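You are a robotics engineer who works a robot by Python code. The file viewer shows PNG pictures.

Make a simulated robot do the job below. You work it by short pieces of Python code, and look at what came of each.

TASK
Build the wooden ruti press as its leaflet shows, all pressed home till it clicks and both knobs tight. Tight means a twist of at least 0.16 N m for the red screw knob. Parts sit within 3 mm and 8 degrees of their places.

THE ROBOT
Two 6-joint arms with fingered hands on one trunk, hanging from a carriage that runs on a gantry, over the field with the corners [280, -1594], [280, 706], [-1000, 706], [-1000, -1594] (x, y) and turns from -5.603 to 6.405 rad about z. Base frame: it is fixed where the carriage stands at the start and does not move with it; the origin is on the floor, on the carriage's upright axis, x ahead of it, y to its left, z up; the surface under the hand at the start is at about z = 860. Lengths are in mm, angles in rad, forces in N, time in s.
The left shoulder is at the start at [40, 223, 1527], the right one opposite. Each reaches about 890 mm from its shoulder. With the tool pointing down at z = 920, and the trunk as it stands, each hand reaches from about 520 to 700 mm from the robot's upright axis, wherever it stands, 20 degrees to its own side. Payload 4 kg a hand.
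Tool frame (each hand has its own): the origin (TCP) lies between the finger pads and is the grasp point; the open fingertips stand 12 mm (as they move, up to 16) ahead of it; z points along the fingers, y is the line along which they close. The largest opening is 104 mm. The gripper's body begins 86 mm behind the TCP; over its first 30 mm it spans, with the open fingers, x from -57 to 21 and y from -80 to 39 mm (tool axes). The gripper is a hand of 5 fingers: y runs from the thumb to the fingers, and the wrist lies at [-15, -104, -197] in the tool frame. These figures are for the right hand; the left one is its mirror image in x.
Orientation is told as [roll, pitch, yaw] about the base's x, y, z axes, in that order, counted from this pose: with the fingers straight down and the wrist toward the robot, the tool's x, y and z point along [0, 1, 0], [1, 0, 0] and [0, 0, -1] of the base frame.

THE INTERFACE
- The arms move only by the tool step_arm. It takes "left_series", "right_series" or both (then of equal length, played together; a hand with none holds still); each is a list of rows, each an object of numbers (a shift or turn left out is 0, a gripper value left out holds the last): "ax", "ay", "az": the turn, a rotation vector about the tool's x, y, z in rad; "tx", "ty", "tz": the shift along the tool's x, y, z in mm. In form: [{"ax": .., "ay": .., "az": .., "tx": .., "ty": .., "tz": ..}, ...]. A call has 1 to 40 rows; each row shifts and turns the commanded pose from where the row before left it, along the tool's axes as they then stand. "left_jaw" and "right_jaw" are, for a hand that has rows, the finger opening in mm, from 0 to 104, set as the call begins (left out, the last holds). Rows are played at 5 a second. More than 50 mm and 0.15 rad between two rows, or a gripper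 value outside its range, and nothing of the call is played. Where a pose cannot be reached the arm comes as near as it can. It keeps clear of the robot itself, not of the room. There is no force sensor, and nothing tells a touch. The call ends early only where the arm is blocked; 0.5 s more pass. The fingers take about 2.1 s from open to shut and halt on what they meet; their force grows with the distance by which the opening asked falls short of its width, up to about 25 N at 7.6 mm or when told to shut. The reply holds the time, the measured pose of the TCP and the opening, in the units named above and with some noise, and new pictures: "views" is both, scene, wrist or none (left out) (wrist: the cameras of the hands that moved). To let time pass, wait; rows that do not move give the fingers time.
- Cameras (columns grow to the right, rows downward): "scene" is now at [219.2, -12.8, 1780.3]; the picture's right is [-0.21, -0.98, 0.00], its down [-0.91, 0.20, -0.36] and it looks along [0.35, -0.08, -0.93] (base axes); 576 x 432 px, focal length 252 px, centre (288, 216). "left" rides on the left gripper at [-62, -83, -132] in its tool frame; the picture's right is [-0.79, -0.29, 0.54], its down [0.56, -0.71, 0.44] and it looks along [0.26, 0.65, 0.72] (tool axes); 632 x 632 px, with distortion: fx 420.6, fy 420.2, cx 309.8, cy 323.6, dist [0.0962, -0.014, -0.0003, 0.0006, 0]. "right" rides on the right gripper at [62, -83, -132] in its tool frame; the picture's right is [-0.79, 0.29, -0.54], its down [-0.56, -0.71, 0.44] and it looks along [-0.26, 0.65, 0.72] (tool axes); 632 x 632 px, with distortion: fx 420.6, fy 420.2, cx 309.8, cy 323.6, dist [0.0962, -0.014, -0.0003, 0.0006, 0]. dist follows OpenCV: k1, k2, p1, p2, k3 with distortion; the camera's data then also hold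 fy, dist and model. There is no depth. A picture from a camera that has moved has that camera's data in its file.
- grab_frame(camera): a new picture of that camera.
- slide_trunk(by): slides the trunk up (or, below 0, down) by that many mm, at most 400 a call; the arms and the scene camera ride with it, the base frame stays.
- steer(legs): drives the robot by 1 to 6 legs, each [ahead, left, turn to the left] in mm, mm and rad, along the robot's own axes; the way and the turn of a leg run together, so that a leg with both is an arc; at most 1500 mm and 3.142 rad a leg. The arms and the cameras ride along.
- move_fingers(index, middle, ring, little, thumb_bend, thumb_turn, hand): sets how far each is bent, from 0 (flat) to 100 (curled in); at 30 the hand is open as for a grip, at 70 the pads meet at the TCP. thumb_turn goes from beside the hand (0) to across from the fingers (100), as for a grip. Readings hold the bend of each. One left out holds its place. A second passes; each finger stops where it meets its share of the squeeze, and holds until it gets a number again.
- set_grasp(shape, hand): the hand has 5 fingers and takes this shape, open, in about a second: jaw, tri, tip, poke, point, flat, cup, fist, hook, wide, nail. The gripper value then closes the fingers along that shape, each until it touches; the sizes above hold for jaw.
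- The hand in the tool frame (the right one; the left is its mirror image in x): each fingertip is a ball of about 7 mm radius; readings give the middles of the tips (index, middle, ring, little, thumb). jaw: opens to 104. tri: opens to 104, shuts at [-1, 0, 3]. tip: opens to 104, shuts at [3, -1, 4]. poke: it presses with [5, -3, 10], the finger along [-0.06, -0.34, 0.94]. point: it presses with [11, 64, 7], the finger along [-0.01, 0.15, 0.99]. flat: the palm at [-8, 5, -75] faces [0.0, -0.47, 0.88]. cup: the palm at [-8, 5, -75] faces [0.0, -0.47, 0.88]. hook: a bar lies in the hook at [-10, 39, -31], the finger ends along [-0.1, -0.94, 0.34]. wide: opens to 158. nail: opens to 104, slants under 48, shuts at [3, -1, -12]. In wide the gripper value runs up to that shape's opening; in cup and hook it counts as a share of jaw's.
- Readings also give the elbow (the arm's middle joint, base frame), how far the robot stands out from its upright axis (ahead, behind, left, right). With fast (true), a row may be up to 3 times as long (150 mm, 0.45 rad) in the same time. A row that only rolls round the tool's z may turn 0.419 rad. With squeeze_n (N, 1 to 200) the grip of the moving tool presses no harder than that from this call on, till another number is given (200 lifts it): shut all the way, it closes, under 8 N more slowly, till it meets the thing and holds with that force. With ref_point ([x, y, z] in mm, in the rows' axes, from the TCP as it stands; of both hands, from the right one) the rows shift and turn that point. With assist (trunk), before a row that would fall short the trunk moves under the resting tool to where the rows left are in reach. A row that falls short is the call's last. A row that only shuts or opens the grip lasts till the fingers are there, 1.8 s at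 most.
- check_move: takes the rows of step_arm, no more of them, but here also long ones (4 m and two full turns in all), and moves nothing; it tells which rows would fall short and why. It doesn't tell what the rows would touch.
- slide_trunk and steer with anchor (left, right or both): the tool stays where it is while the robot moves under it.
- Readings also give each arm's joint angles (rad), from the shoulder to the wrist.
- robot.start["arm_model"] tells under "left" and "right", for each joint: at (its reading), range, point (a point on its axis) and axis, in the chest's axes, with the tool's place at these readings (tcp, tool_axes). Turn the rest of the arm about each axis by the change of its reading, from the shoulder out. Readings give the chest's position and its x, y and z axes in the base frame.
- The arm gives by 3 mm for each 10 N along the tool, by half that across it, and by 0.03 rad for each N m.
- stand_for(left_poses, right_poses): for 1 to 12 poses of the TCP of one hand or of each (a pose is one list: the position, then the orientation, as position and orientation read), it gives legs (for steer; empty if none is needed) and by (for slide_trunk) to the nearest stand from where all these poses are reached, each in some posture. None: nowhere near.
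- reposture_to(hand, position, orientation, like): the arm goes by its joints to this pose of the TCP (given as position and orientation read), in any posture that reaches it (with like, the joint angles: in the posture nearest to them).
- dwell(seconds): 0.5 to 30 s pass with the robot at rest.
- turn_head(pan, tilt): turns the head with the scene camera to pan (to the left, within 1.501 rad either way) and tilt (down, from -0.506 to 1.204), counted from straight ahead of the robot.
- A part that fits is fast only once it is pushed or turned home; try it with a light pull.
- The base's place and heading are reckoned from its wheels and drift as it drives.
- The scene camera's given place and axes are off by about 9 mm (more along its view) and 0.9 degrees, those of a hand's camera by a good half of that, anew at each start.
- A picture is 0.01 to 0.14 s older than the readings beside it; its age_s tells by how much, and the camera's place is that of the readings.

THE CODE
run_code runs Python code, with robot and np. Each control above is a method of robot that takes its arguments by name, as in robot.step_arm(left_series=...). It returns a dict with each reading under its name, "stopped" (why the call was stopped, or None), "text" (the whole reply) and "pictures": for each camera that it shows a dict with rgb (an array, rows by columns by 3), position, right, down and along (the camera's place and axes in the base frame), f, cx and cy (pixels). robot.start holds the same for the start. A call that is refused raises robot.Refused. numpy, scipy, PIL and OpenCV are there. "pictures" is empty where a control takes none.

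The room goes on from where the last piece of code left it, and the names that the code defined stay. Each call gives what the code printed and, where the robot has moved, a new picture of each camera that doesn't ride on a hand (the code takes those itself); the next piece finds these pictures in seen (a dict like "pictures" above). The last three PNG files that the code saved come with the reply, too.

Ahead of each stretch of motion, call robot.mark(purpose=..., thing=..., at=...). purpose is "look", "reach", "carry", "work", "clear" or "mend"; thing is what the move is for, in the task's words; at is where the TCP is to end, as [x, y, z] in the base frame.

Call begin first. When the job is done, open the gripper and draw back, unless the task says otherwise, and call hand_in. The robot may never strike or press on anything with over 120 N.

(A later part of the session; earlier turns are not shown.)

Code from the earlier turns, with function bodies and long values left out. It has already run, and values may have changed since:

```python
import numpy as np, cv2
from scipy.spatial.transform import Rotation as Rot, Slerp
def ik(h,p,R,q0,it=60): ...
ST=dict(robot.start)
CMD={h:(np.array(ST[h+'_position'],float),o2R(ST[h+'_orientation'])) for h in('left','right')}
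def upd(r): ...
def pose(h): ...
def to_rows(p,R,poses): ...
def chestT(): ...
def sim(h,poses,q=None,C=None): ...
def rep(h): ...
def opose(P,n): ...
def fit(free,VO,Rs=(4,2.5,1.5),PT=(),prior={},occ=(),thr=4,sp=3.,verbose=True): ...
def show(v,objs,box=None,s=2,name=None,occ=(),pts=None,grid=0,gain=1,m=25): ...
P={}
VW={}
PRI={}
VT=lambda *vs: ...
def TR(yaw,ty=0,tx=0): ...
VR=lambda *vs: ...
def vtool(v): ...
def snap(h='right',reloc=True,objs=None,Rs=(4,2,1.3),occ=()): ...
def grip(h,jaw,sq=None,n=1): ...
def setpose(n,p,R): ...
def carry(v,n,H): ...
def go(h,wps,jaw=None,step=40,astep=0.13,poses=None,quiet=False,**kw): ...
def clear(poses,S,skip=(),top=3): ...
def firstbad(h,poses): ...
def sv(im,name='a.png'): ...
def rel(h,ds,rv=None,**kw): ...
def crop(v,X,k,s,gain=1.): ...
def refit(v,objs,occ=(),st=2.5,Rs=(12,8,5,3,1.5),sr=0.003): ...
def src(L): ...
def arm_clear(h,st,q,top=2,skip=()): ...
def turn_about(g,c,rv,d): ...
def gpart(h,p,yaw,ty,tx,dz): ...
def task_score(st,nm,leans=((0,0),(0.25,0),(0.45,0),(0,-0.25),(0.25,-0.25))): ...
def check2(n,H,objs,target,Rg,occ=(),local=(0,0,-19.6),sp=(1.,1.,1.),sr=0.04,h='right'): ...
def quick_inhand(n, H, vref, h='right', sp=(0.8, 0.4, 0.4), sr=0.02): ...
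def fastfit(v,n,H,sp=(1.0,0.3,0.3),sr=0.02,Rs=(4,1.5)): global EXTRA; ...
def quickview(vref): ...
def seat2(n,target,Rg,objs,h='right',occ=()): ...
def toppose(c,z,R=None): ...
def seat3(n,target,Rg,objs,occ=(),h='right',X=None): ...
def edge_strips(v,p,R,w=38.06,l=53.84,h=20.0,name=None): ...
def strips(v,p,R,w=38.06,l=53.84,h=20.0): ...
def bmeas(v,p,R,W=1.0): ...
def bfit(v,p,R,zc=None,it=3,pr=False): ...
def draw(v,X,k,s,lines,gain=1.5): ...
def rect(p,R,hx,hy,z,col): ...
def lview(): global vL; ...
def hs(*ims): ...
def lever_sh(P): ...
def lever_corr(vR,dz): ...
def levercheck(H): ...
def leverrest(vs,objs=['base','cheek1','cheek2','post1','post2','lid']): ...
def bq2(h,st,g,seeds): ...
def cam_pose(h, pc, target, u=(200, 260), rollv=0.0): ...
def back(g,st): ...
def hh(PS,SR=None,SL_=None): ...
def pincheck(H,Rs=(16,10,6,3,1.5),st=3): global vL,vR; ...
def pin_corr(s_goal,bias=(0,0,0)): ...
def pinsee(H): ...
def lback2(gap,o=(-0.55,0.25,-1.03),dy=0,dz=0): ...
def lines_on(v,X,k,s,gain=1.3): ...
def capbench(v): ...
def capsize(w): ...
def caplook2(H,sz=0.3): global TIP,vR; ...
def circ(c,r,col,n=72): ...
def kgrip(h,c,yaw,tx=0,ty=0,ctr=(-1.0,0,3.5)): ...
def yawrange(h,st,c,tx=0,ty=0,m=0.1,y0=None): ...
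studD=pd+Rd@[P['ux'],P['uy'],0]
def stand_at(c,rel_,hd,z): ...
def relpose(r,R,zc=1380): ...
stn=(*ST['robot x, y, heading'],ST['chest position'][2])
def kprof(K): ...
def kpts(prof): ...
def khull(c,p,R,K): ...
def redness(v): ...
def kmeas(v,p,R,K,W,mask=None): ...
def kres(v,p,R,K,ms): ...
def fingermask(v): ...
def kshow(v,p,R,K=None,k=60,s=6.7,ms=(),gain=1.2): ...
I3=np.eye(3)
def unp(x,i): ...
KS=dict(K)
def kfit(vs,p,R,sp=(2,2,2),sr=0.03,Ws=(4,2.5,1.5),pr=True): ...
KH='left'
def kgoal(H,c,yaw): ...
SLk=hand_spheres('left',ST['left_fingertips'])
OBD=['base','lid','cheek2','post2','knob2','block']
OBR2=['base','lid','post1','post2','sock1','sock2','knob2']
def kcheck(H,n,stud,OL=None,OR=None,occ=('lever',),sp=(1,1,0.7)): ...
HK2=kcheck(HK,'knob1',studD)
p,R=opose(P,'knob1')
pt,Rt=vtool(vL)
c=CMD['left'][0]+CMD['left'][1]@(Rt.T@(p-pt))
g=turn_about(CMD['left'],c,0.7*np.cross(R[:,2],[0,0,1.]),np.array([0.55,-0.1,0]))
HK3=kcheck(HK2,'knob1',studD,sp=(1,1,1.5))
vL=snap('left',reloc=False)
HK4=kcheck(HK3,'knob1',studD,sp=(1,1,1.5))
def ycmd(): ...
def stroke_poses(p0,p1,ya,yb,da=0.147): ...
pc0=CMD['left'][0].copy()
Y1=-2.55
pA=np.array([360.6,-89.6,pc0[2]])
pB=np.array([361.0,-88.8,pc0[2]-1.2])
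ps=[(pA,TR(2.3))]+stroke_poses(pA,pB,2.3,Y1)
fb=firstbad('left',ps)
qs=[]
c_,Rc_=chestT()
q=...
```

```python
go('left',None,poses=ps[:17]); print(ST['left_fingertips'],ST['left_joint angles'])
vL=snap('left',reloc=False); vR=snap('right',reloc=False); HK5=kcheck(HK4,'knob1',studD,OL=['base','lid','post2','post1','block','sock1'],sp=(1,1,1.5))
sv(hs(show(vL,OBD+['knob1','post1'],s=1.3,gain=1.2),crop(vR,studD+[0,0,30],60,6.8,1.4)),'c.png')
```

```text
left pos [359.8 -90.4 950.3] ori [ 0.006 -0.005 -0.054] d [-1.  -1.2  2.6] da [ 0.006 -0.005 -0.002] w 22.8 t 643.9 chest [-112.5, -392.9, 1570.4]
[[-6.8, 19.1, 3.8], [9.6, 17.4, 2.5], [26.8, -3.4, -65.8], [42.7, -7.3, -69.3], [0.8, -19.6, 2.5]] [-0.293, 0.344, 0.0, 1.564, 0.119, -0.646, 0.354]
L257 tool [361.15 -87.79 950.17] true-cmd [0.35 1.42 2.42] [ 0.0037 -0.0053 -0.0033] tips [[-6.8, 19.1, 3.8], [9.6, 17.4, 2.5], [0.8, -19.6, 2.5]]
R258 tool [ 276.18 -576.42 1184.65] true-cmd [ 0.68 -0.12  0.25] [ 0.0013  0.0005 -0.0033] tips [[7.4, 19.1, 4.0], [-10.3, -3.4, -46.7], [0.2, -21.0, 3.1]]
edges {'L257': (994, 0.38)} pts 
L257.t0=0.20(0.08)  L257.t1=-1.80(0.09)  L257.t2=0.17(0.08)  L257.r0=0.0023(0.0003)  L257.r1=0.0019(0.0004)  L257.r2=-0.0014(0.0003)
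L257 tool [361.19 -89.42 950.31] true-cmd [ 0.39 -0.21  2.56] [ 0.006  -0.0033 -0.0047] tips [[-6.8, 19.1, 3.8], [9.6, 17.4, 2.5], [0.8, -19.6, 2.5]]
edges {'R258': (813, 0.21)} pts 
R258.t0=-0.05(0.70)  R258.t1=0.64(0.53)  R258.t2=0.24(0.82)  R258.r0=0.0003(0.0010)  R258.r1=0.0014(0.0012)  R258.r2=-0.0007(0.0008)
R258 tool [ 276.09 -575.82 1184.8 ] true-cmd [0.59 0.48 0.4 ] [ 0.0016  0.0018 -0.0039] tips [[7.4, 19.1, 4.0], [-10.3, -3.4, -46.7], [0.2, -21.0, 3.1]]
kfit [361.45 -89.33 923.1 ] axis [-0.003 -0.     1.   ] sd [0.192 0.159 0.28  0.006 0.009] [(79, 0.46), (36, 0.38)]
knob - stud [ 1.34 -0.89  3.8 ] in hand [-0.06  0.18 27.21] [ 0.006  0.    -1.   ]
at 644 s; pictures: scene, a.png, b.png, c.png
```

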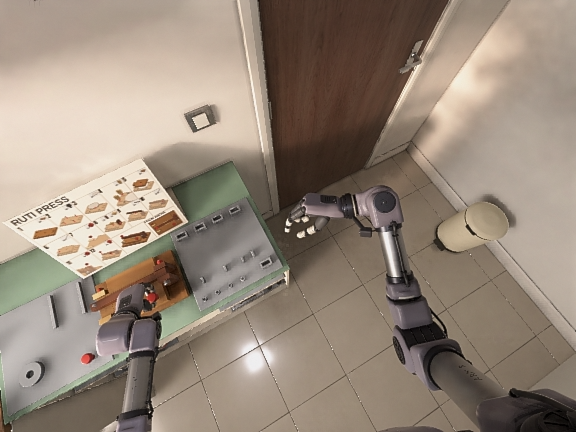

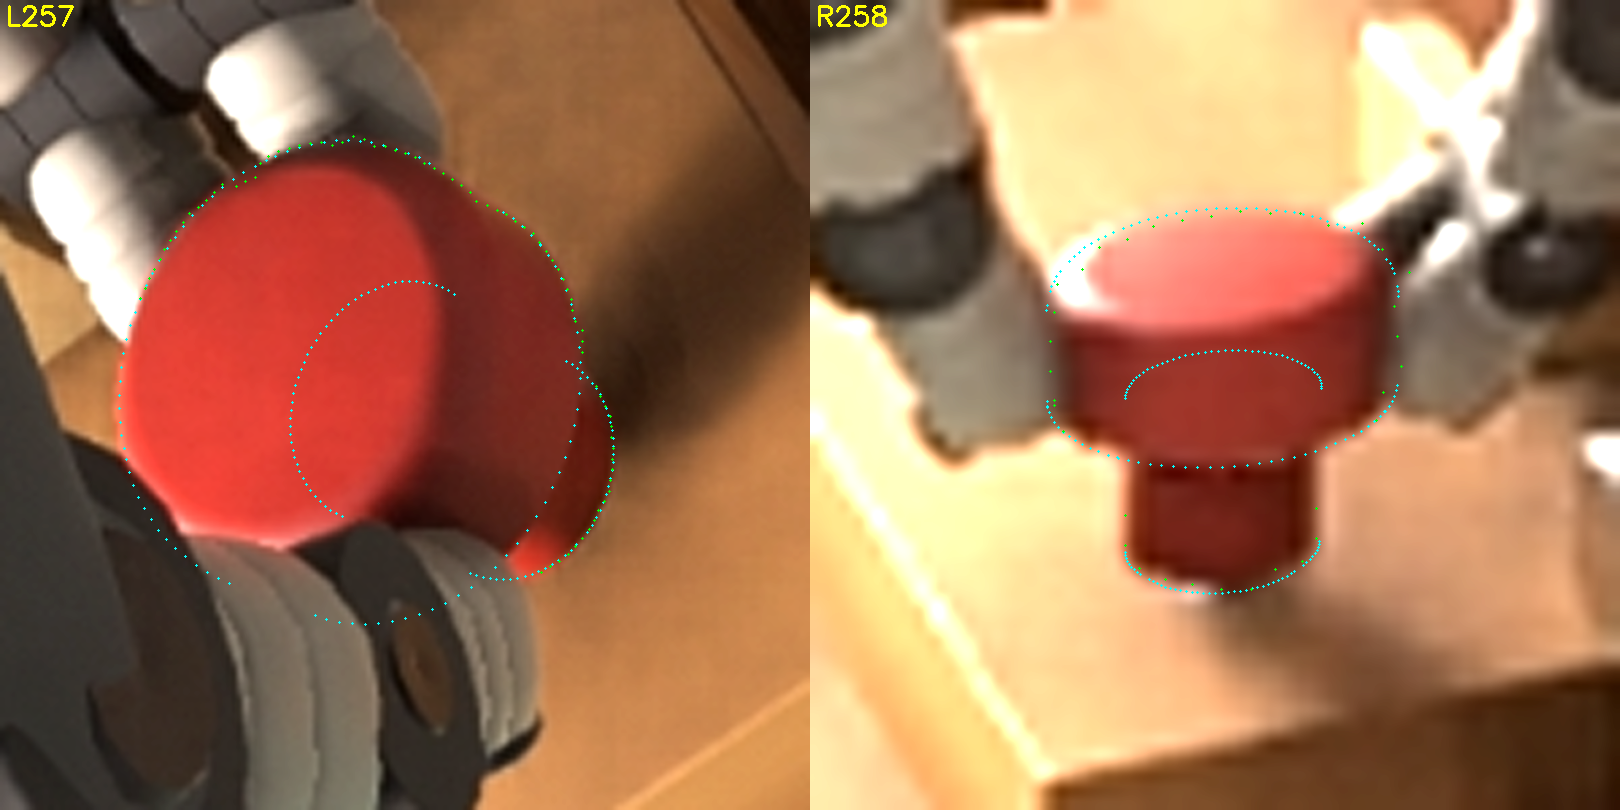

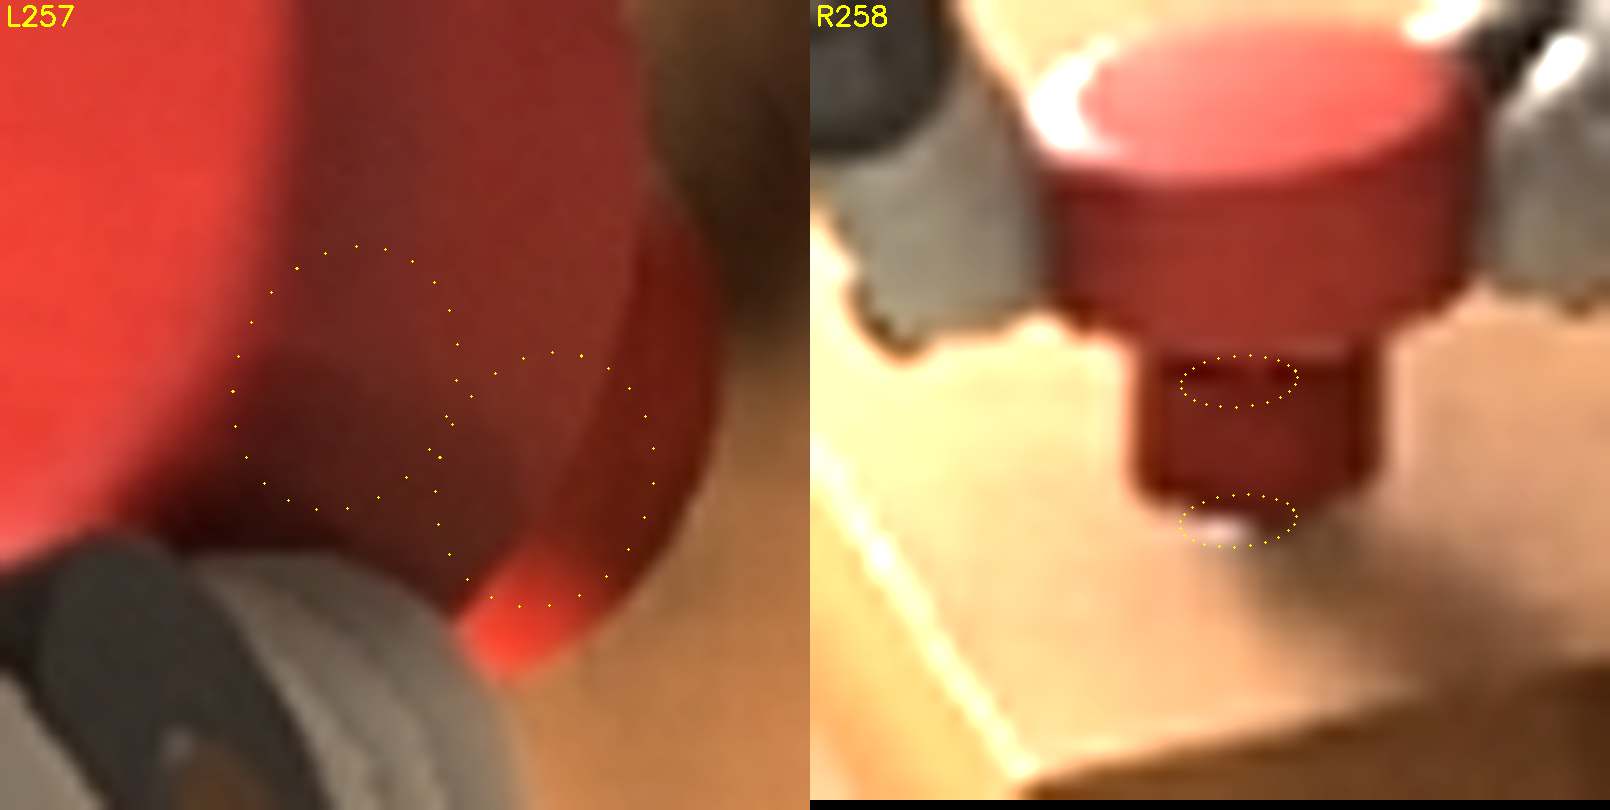

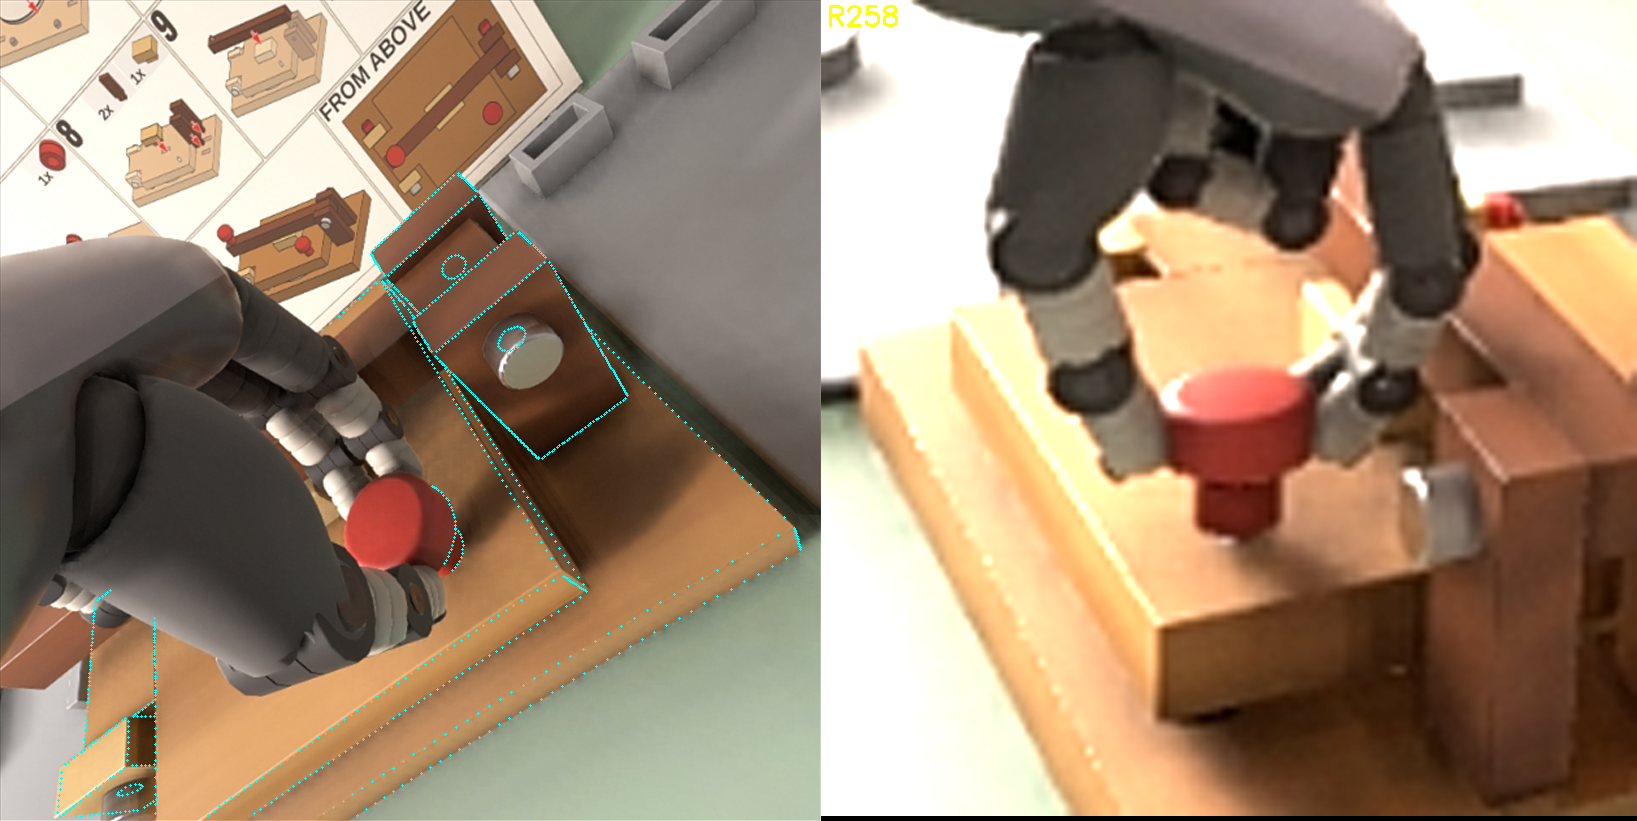

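```python
pc=CMD['left'][0].copy(); ps=stroke_poses(pc+[-0.7,0.6,0.2],pc+[-0.3,0.8,0.0],ycmd(),Y1); assert firstbad('left',ps)[0] is None
go('left',None,poses=ps); print(ST['left_fingertips'],ST['left_joint angles'])
vL=snap('left',reloc=False); vR=snap('right',reloc=False); carry(vL,'knob1',HK5)
sv(hs(show(vL,OBD+['knob1','post1'],s=1.3,gain=1.2),crop(vR,studD+[0,0,30],60,6.8,1.4)),'c.png')
def kR(stud,n,objs=None):
    refit(vR,objs or OBR2,occ=[n,'lever'],st=1.0,Rs=(4,2.5,1.3)); p,R,MS=kfit([vR],opose(P,n)[0]*[0,0,1]+stud*[1,1,0],I3,sp=(1.5,0.3,2),sr=0.003,Ws=(3,2,1.2)); print('height by right camera',round(p[2]-stud[2],2)); return p,MS
p,MS=kR(studD,'knob1'); sv(kshow(vR,p,I3,k=27,s=15,ms=MS[0],gain=1.5),'a.png')
```

```text
left pos [359.4 -89.4 949.8] ori [ 0.002 -0.003 -2.553] d [-1.1 -1.   2.1] da [-0.003  0.001 -0.003] w 22.8 t 647.8 chest [-112.7, -393.1, 1570.4]
[[-6.8, 19.1, 3.8], [9.6, 17.4, 2.5], [26.8, -3.4, -65.8], [42.7, -7.3, -69.3], [-0.1, -18.6, 2.6]] [0.438, 0.37, 0.0, 0.759, 0.703, -1.796, -2.578]
L259 tool [358.65 -89.78 950.16] true-cmd [-1.84 -1.37  2.42] [-0.0036  0.0033 -0.0029] tips [[-6.8, 19.1, 3.8], [9.6, 17.4, 2.5], [-0.1, -18.6, 2.6]]
R260 tool [ 275.95 -576.53 1184.61] true-cmd [ 0.45 -0.23  0.21] [ 0.001   0.0007 -0.0032] tips [[7.4, 19.1, 4.0], [-10.3, -3.4, -46.7], [0.2, -21.0, 3.1]]
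edges {'R260': (791, 0.23)} pts 
R260.t0=-0.11(0.64)  R260.t1=-0.02(0.52)  R260.t2=-0.03(0.70)  R260.r0=0.0010(0.0009)  R260.r1=0.0007(0.0011)  R260.r2=-0.0002(0.0008)
R260 tool [ 275.81 -576.49 1184.61] true-cmd [ 0.31 -0.19  0.21] [ 0.002   0.0014 -0.0034] tips [[7.4, 19.1, 4.0], [-10.3, -3.4, -46.7], [0.2, -21.0, 3.1]]
kfit [358.31 -88.41 923.45] axis [-0.  0.  1.] sd [0.355 0.301 0.394 0.003 0.003] [(28, 0.69)]
height by right camera 4.15
at 648 s; pictures: scene, c.png, a.png
```

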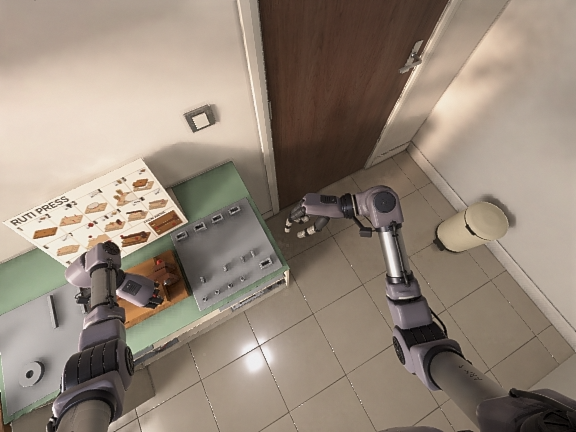

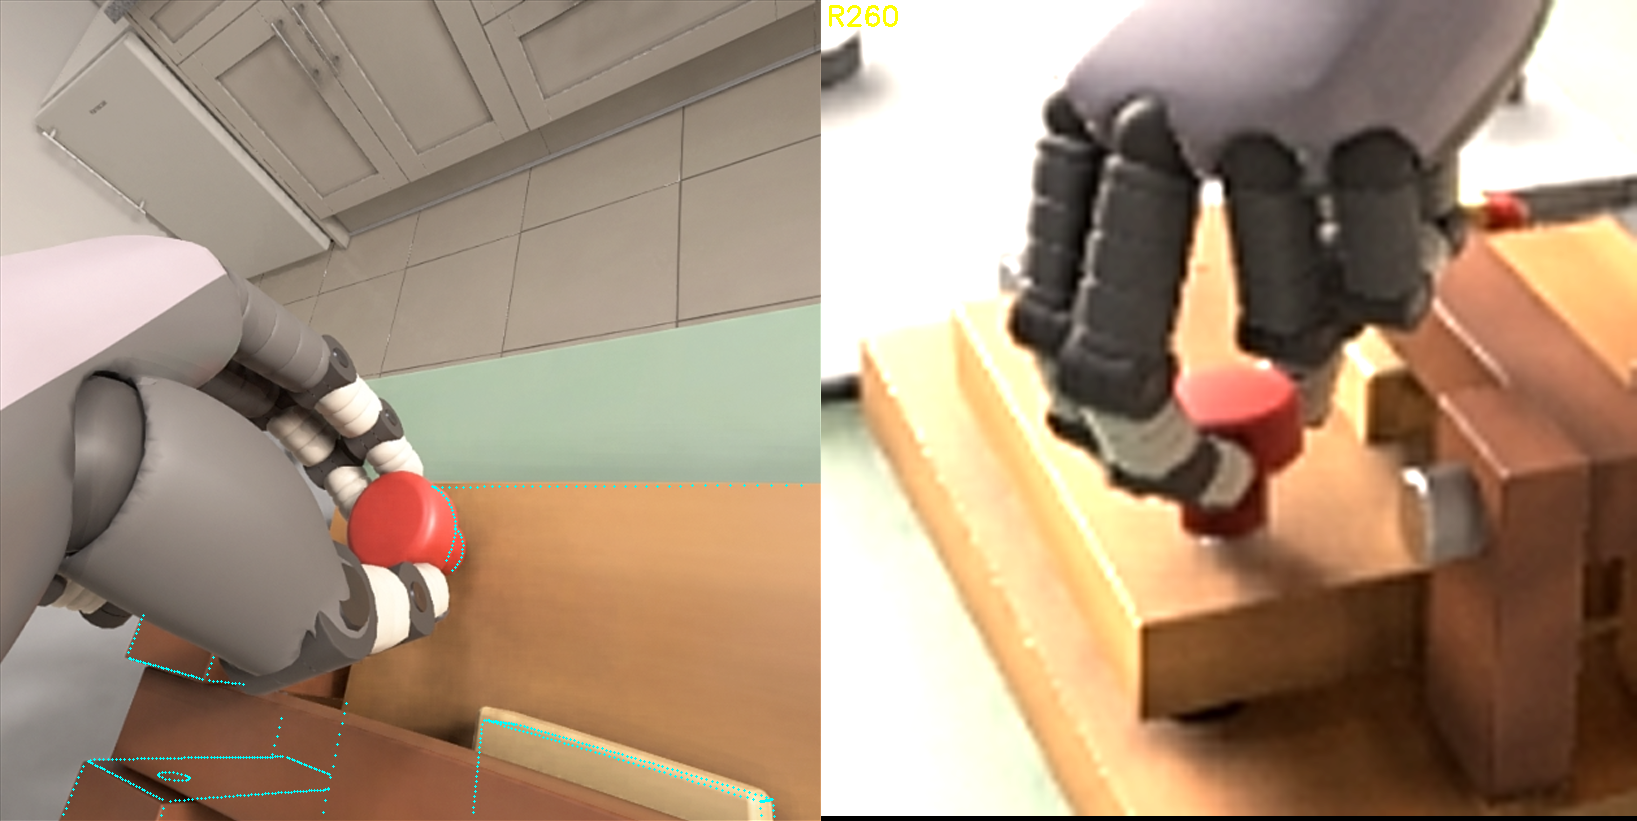

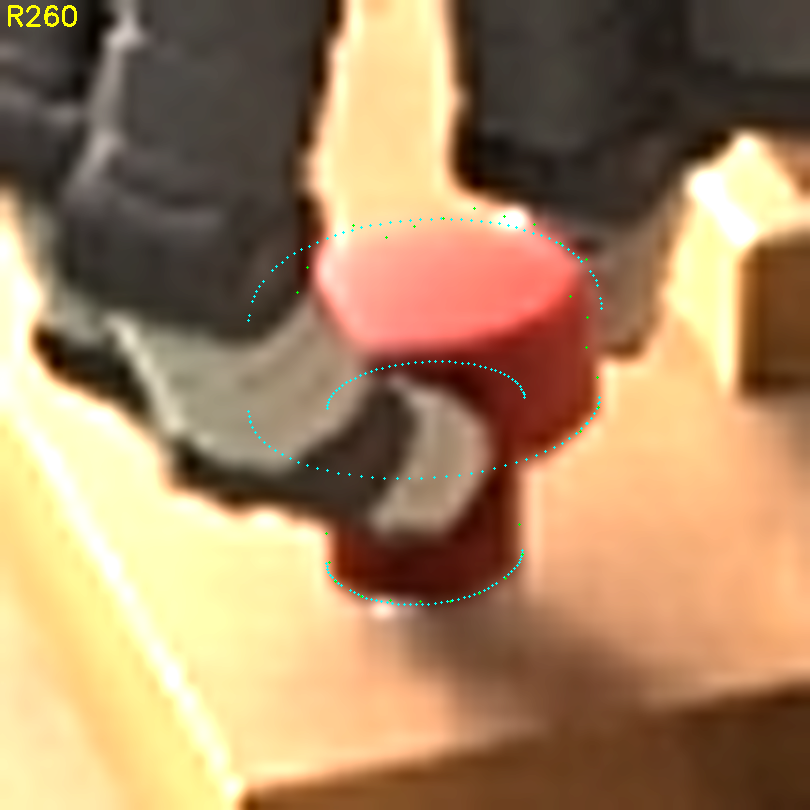

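```python
lid0=opose(P,'lid')
def lidfit(vl,vr,OL):
    fit(['lid.x','lid.y','lid.a']+VT(vl)+VR(vl)+VT(vr)+VR(vr),{vl:OL,vr:OBR2},Rs=(8,5,3,1.5),sp=2,prior=dict(PRI,**{k:(0,1.5) for k in VT(vl)},**{k:(0,0.003) for k in VR(vl)},**{'lid.x':(420.3,2),'lid.y':(-33.5,2),'lid.a':(0,0.02)}),occ=['lever','block','knob1'],verbose=False)
    setpose('block',*opose(P,'lid')); pd,Rd=opose(P,'lid'); return pd+Rd@[P['ux'],P['uy'],0]
for vl,vr,OL,H in(('L255','R256',['base','lid','cheek2','post2'],HK4),('L257','R258',['base','lid','post2','post1'],HK5),('L259','R260',['lid','post2'],HK5)):
    setpose('lid',*lid0); carry(vl,'knob1',H); s=lidfit(vl,vr,OL); carry(vl,'knob1',H)
    p,R,MS=kfit([vl,vr],opose(P,'knob1')[0],I3,sp=(1,1,1.5),sr=0.01,Ws=(4,2.5,1.5),pr=False); pt,Rt=vtool(vl)
    print(vl,'stud',s.round(2),'lid a',round(P['lid.a'],3),'knob-stud',(p-s).round(2),'tool z',pt[2].round(2),'read z',VW[vl]['read'][0][2],'in hand',(Rt.T@(p-pt)).round(2))
ims=[]
for w in('R254','R256','R258','R260'):
    ims.append(crop(w,studD+[0,-12,2],20,10,1.3))
sv(hs(*ims))
sv(hs(*[cv2.resize(VW[w]['pic']['rgb'][350:460,255:375],None,fx=4.4,fy=4.4,interpolation=cv2.INTER_CUBIC) for w in('L255','L257','L259')]),'b.png')
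```

```text
L255 stud [360.11 -88.57 919.3 ] lid a -0.004 knob-stud [0.01 0.01 4.48] tool z 950.47 read z 949.6 in hand [ 0.15 -0.45 26.68]
L257 stud [360.8  -89.74 919.3 ] lid a 0.007 knob-stud [0.74 0.35 3.47] tool z 949.95 read z 950.3 in hand [-0.04  0.13 27.18]
L259 stud [357.7  -88.94 919.3 ] lid a -0.015 knob-stud [-0.    0.93  3.82] tool z 950.1 read z 949.8 in hand [-0.78 -0.2  26.98]
at 648 s; pictures: a.png, b.png
```

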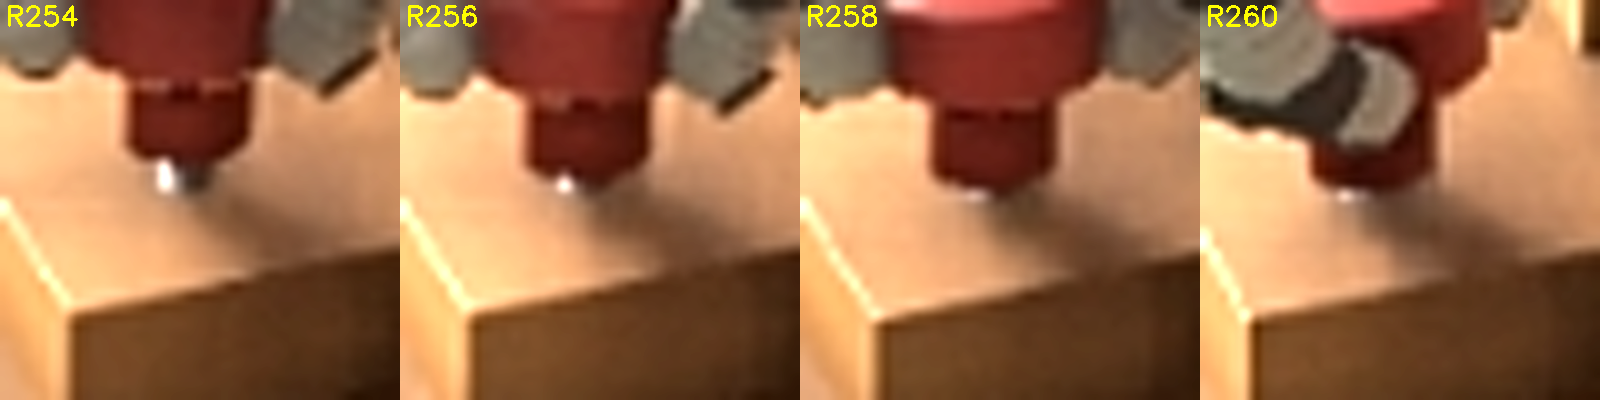

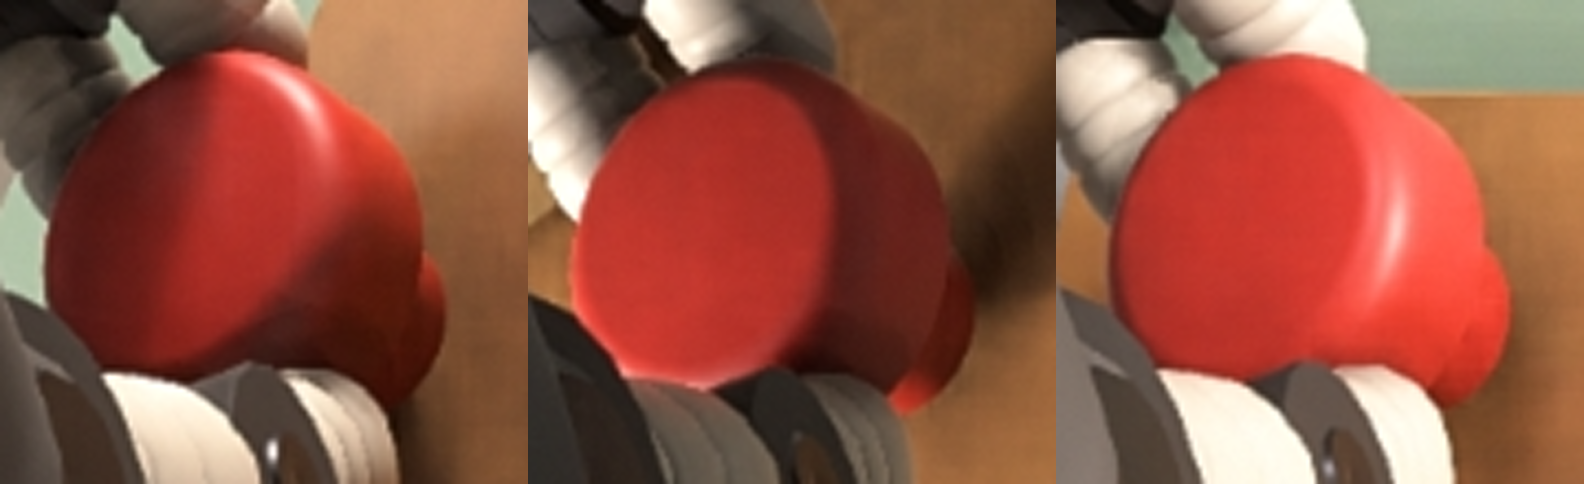

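```python
rel('left',[(1.6,-0.3,1.5),(2.0,-0.3,3.5),(2.0,-0.3,5.5)]); print(ST['left_fingertips'])
vL=snap('left',reloc=False); vR=snap('right',reloc=False)
sv(hs(*[crop(w,studD+[0,-12,2],26,10,1.3) for w in('R256','R260',vR)]))
sv(hs(crop('R240',[600,60,900],150,2.7,0.9) if False else cv2.resize(VW['R238']['pic']['rgb'][0:220,440:632],None,fx=4,fy=4,interpolation=cv2.INTER_CUBIC),cv2.resize(VW['R200']['pic']['rgb'][140:300,210:370],None,fx=5.5,fy=5.5,interpolation=cv2.INTER_CUBIC)),'b.png')
```

```text
left pos [360.1 -90.4 953.6] ori [-0.001 -0.002 -2.549] d [-2.4 -1.7  0.4] da [-0.     0.002  0.001] w 22.3 t 648.6 chest [-113.0, -393.3, 1570.3]
[[-6.8, 19.1, 3.8], [9.6, 17.4, 2.5], [26.8, -3.4, -65.8], [42.7, -7.3, -69.3], [-0.1, -18.6, 2.6]]
L261 tool [360.16 -88.33 952.9 ] true-cmd [-2.33  0.38 -0.35] [0.     0.0029 0.0008] tips [[-6.8, 19.1, 3.8], [9.6, 17.4, 2.5], [-0.1, -18.6, 2.6]]
R262 tool [ 275.42 -576.97 1184.63] true-cmd [-0.08 -0.67  0.23] [ 0.0007  0.0011 -0.0033] tips [[7.4, 19.1, 4.0], [-10.3, -3.4, -46.7], [0.2, -21.0, 3.1]]
at 649 s; pictures: scene, a.png, b.png
```

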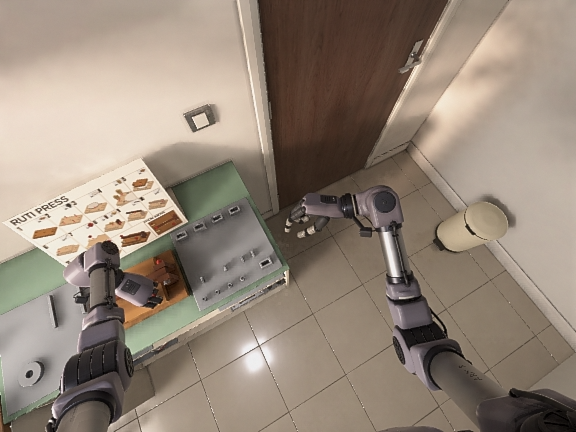

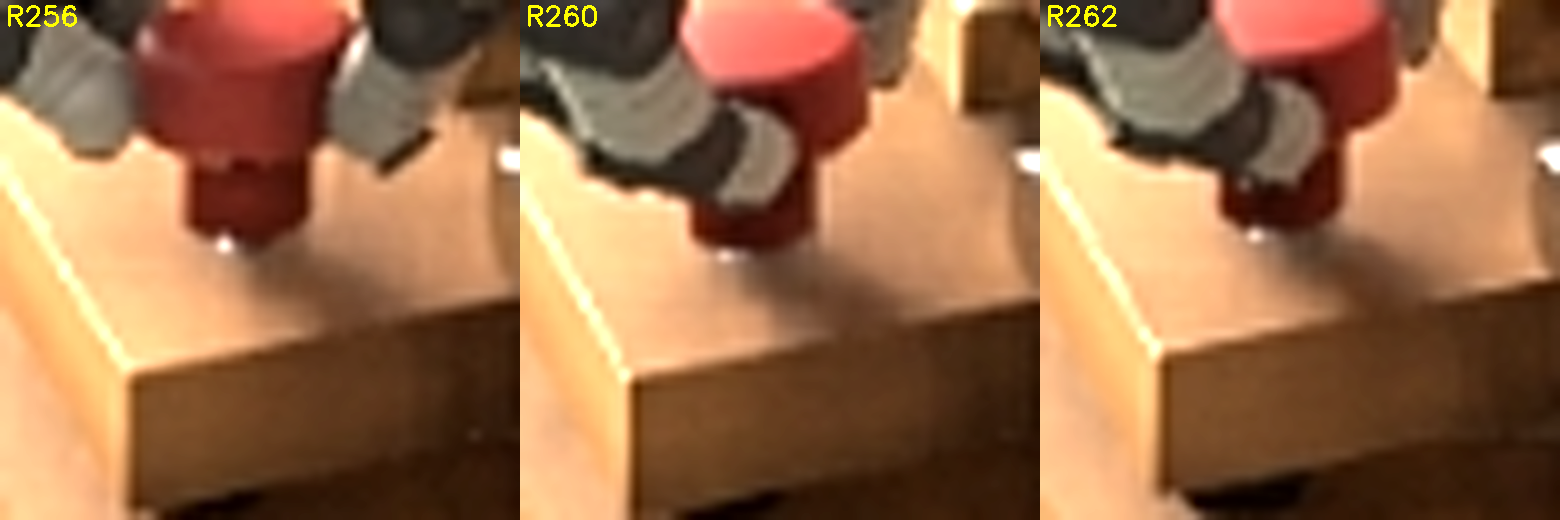

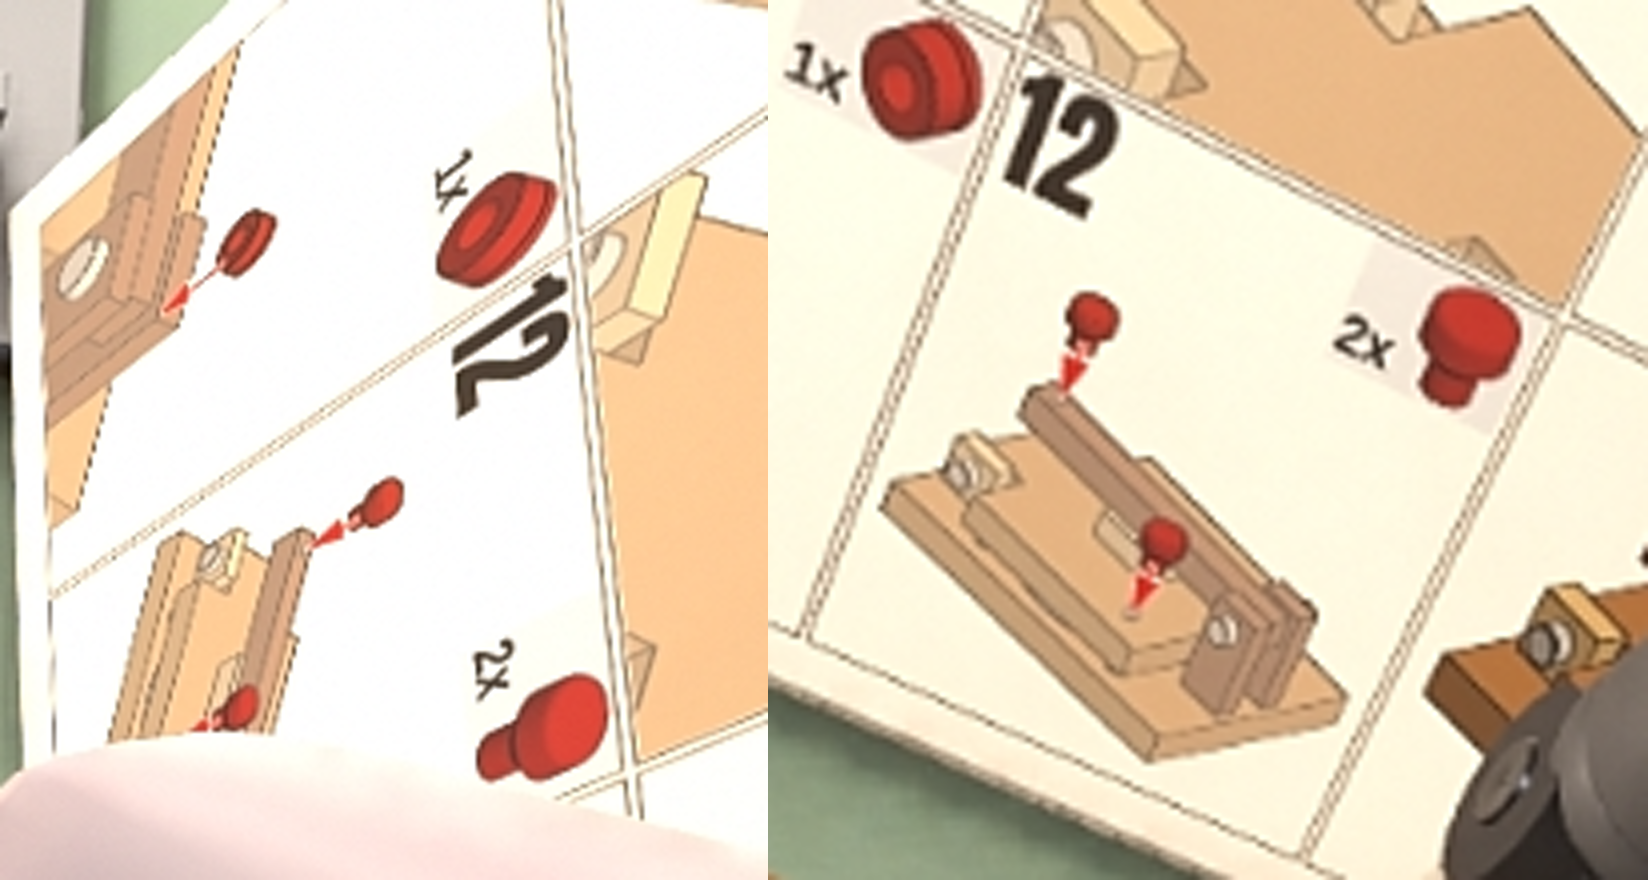

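```python
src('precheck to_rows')
def regrip_rows(p_end,p_start,ya,yb,lift=12,pre=()):
    n=int(np.ceil(abs(yb-ya)/0.34)); up=p_end+[0,0,lift]
    ps=list(pre)+[(p_end,TR(ya))]*2+[(p_end+[0,0,lift*0.5],TR(ya)),(up,TR(ya))]+[(up,TR(ya+(yb-ya)*s)) for s in np.arange(1,n+1)/n]+[(p_start+[0,0,lift*0.8],TR(yb)),(p_start+[0,0,lift*0.3],TR(yb)),(p_start,TR(yb))]
    return ps
def play(ps,**kw):
    rows=to_rows(*CMD[KH],ps)
    for r_ in rows:
        if abs(r_.get('az',0))>0.15:
            for k in('tx','ty','tz','ax','ay'):
                assert abs(r_.get(k,0))<1e-3; r_[k]=0.
    t=robot.check_move(**{KH+'_series':rows})['text']; assert t.startswith('every row'),t[:300]
    r=upd(robot.step_arm(**{KH+'_series':rows},**kw)); CMD[KH]=ps[-1]
    if r['stopped']: print('STOPPED',r['stopped'],r['text'][-400:]); CMD[KH]=pose(KH)
    rep(KH); return r
print(CMD['left'][0],ycmd())
```

```text
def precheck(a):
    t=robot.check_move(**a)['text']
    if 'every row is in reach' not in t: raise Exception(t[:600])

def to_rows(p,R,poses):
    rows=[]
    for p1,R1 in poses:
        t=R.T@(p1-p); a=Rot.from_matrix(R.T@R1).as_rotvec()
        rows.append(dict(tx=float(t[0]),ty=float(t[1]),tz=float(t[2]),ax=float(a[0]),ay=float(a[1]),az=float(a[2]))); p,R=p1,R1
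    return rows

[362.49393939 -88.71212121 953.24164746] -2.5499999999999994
at 649 s; pictures: none, as the robot has not moved
```

```python
def kxy(y,c=None):
    c=studD if c is None else c
    return np.r_[c[:2]+[np.interp(y,[-2.55,0,2.4],[1.8,-0.2,0.5]),np.interp(y,[-2.55,0,2.4],[-0.1,0.1,-1.2])],0]
zc=949.6; Y0=2.4
go('left',None,poses=[(kxy(Y1)+[0.3,0,951.3],TR(Y1)),(kxy(Y1)+[0,0,zc],TR(Y1))])
play(regrip_rows(CMD['left'][0],kxy(Y0)+[0,0,zc-0.3],Y1,Y0),left_jaw=40); print(ST['left_fingertips'])
vL=snap('left',reloc=False); vR=snap('right',reloc=False)
def kstate(OL,n='knob1',z=3.5):
    setpose(n,studD+[0,0,z],I3); s=lidfit(vL,vR,OL)
    p,R,MS=kfit([vL,vR],s+[0,0,z],I3,sp=(0.15,0.15,2),sr=0.002,Ws=(5,2.5,1.5),pr=False); setpose(n,p,R); pt,Rt=vtool(vL)
    print('stud',s.round(2),'lid a',round(P['lid.a'],3),'knob-stud',(p-s).round(2),'tool',pt.round(2),'in hand',(Rt.T@(p-pt)).round(2),[round(float(kres(v,p,R,KS,m).std()),2) for v,m in zip((vL,vR),MS)])
    sv(hs(kshow(vL,p,R,k=75,s=5.4,ms=MS[0]),kshow(vR,p,R,k=27,s=15,ms=MS[1],gain=1.4))); return p-s,s
h_,s_=kstate(['base','lid','cheek2','post2'])
```

```text
left pos [360.3 -89.5 949.8] ori [-0.003 -0.002 -2.55 ] d [-1.6 -1.   0.2] da [ 0.001  0.003 -0.   ] w 22.3 t 649.3 chest [-113.0, -393.3, 1570.5]
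left pos [360.3 -90.4 949.9] ori [ 0.001 -0.001  2.401] d [-0.3 -0.8  0.6] da [-0.     0.001  0.001] w 40.4 t 655.2 chest [-112.8, -393.1, 1570.4]
[[-7.6, 27.0, 4.4], [10.8, 26.8, 4.2], [25.9, -6.8, -56.0], [42.0, -9.8, -61.9], [-0.5, -28.1, 3.0]]
L263 tool [359.   -89.26 950.9 ] true-cmd [-1.62  0.38  1.6 ] [ 0.0013 -0.0002 -0.0004] tips [[-7.6, 27.0, 4.4], [10.8, 26.8, 4.2], [-0.5, -28.1, 3.0]]
R264 tool [ 275.75 -576.65 1184.48] true-cmd [ 0.25 -0.35  0.08] [ 0.0009  0.0008 -0.0032] tips [[7.4, 19.1, 4.0], [-10.3, -3.4, -46.7], [0.2, -21.0, 3.1]]
stud [358.45 -88.42 919.3 ] lid a -0.019 knob-stud [0.16 0.26 3.72] tool [359.35 -88.7  950.76] in hand [ 0.06  0.9  27.74] [0.35, 0.26]
at 655 s; pictures: scene, a.png
```

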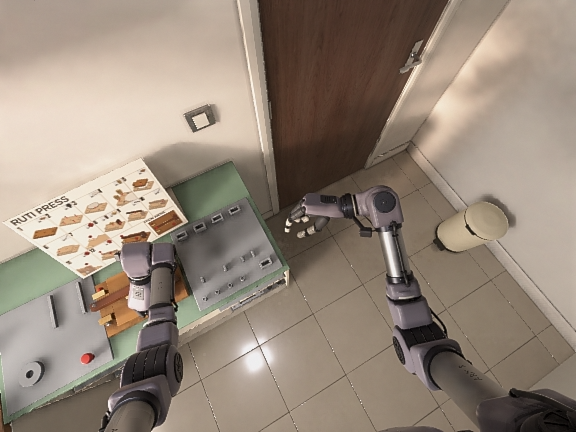

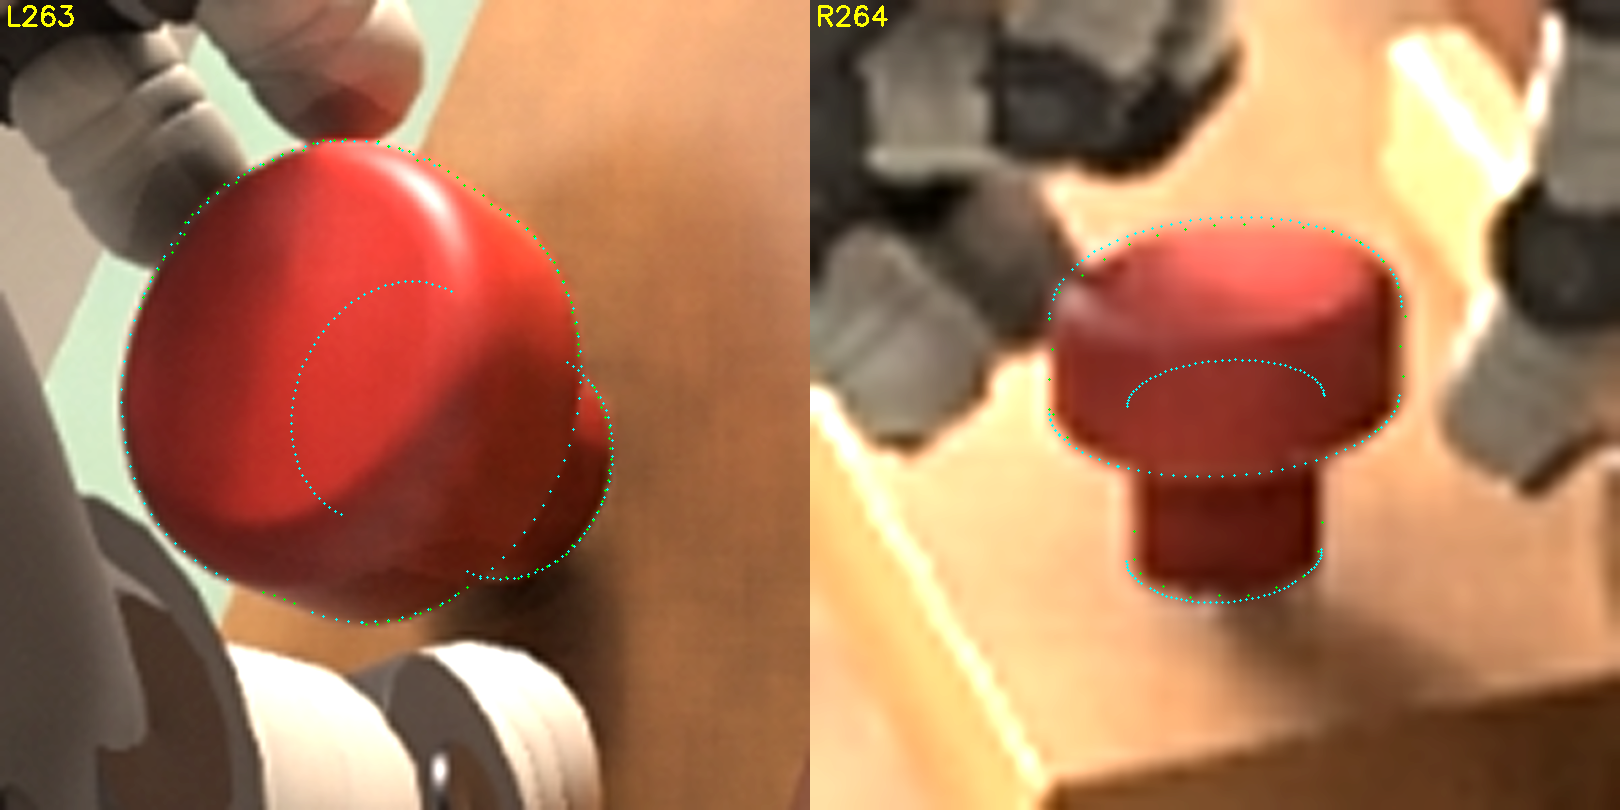

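```python
def cycle(h,sq=20,back=True,drop=1.0,c=None,base_z=919.3,lift=12):
    # grip at the present pose, turn, let go, turn back
    z0=base_z+h+27-0.6
    grip(KH,0,sq); print(ST[KH+'_fingertips'])
    n=34; ys_=np.linspace(Y0,Y1,n+1)[1:]; ps=[(kxy(y,c)+[0,0,CMD[KH][0][2]+(z0-CMD[KH][0][2])*min(1,(i+1)/3)-0.6-drop*(i+1)/n],TR(y)) for i,y in enumerate(ys_)]
    go(KH,None,poses=ps); print('end of stroke',ST[KH+'_fingertips'],ST[KH+'_bend'])
    global vE,vER
    vE=snap(KH,reloc=False); vER=snap('right',reloc=False)
    if back: play(regrip_rows(CMD[KH][0]+[0,0,0.8],kxy(Y0,c)+[0,0,z0-drop],Y1,Y0,lift),**{KH+'_jaw':40})
cycle(3.7)
vL=snap('left',reloc=False); vR=snap('right',reloc=False); h_,s_=kstate(['base','lid','cheek2','post2'],z=2.9)
```

```text
grip None 23.8 [[-7.5, 19.4, 4.2], [9.5, 16.6, 3.5], [-0.5, -19.9, 3.4]] t 656.9
[[-7.5, 19.4, 4.2], [9.5, 16.6, 3.5], [26.0, -6.7, -61.1], [41.4, -8.4, -67.0], [-0.5, -19.9, 3.4]]
left pos [360.5 -90.2 949.9] ori [-0.005 -0.002 -2.55 ] d [-1.4 -1.7  2.1] da [ 0.003  0.004 -0.   ] w 21.4 t 664.2 chest [-112.8, -393.2, 1570.4]
end of stroke [[-7.5, 19.4, 4.2], [9.5, 16.6, 3.5], [26.5, -5.0, -64.8], [43.0, -7.0, -71.5], [0.0, -19.8, 2.8]] [61.0, 63.0, 100.0, 100.0, 60.0, 100.0]
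L265 tool [359.43 -89.05 950.95] true-cmd [-2.48 -0.51  3.15] [ 0.0011  0.0045 -0.0005] tips [[-7.5, 19.4, 4.2], [9.5, 16.6, 3.5], [0.0, -19.8, 2.8]]
R266 tool [ 275.75 -576.76 1184.57] true-cmd [ 0.25 -0.46  0.17] [ 0.0009  0.0009 -0.0033] tips [[7.4, 19.1, 4.0], [-10.3, -3.4, -46.7], [0.2, -21.0, 3.1]]
left pos [360.  -90.4 949.7] ori [0.    0.002 2.401] d [-0.6 -0.8  1.3] da [-0.001 -0.001  0.001] w 40.9 t 670.1 chest [-112.9, -393.1, 1570.4]
L267 tool [358.35 -90.24 950.48] true-cmd [-2.27 -0.6   2.08] [ 0.0008 -0.0013 -0.0002] tips [[-8.5, 27.3, 3.8], [9.9, 27.3, 3.3], [1.0, -27.9, 4.0]]
R268 tool [ 275.53 -576.65 1184.46] true-cmd [ 0.03 -0.35  0.06] [ 0.0009  0.001  -0.0032] tips [[7.4, 19.1, 4.0], [-10.3, -3.4, -46.7], [0.2, -21.0, 3.1]]
stud [358.85 -89.16 919.3 ] lid a -0.014 knob-stud [0.16 0.17 2.8 ] tool [359.02 -88.8  950.24] in hand [ 0.15 -0.12 28.14] [0.59, 0.32]
at 670 s; pictures: scene, a.png
```

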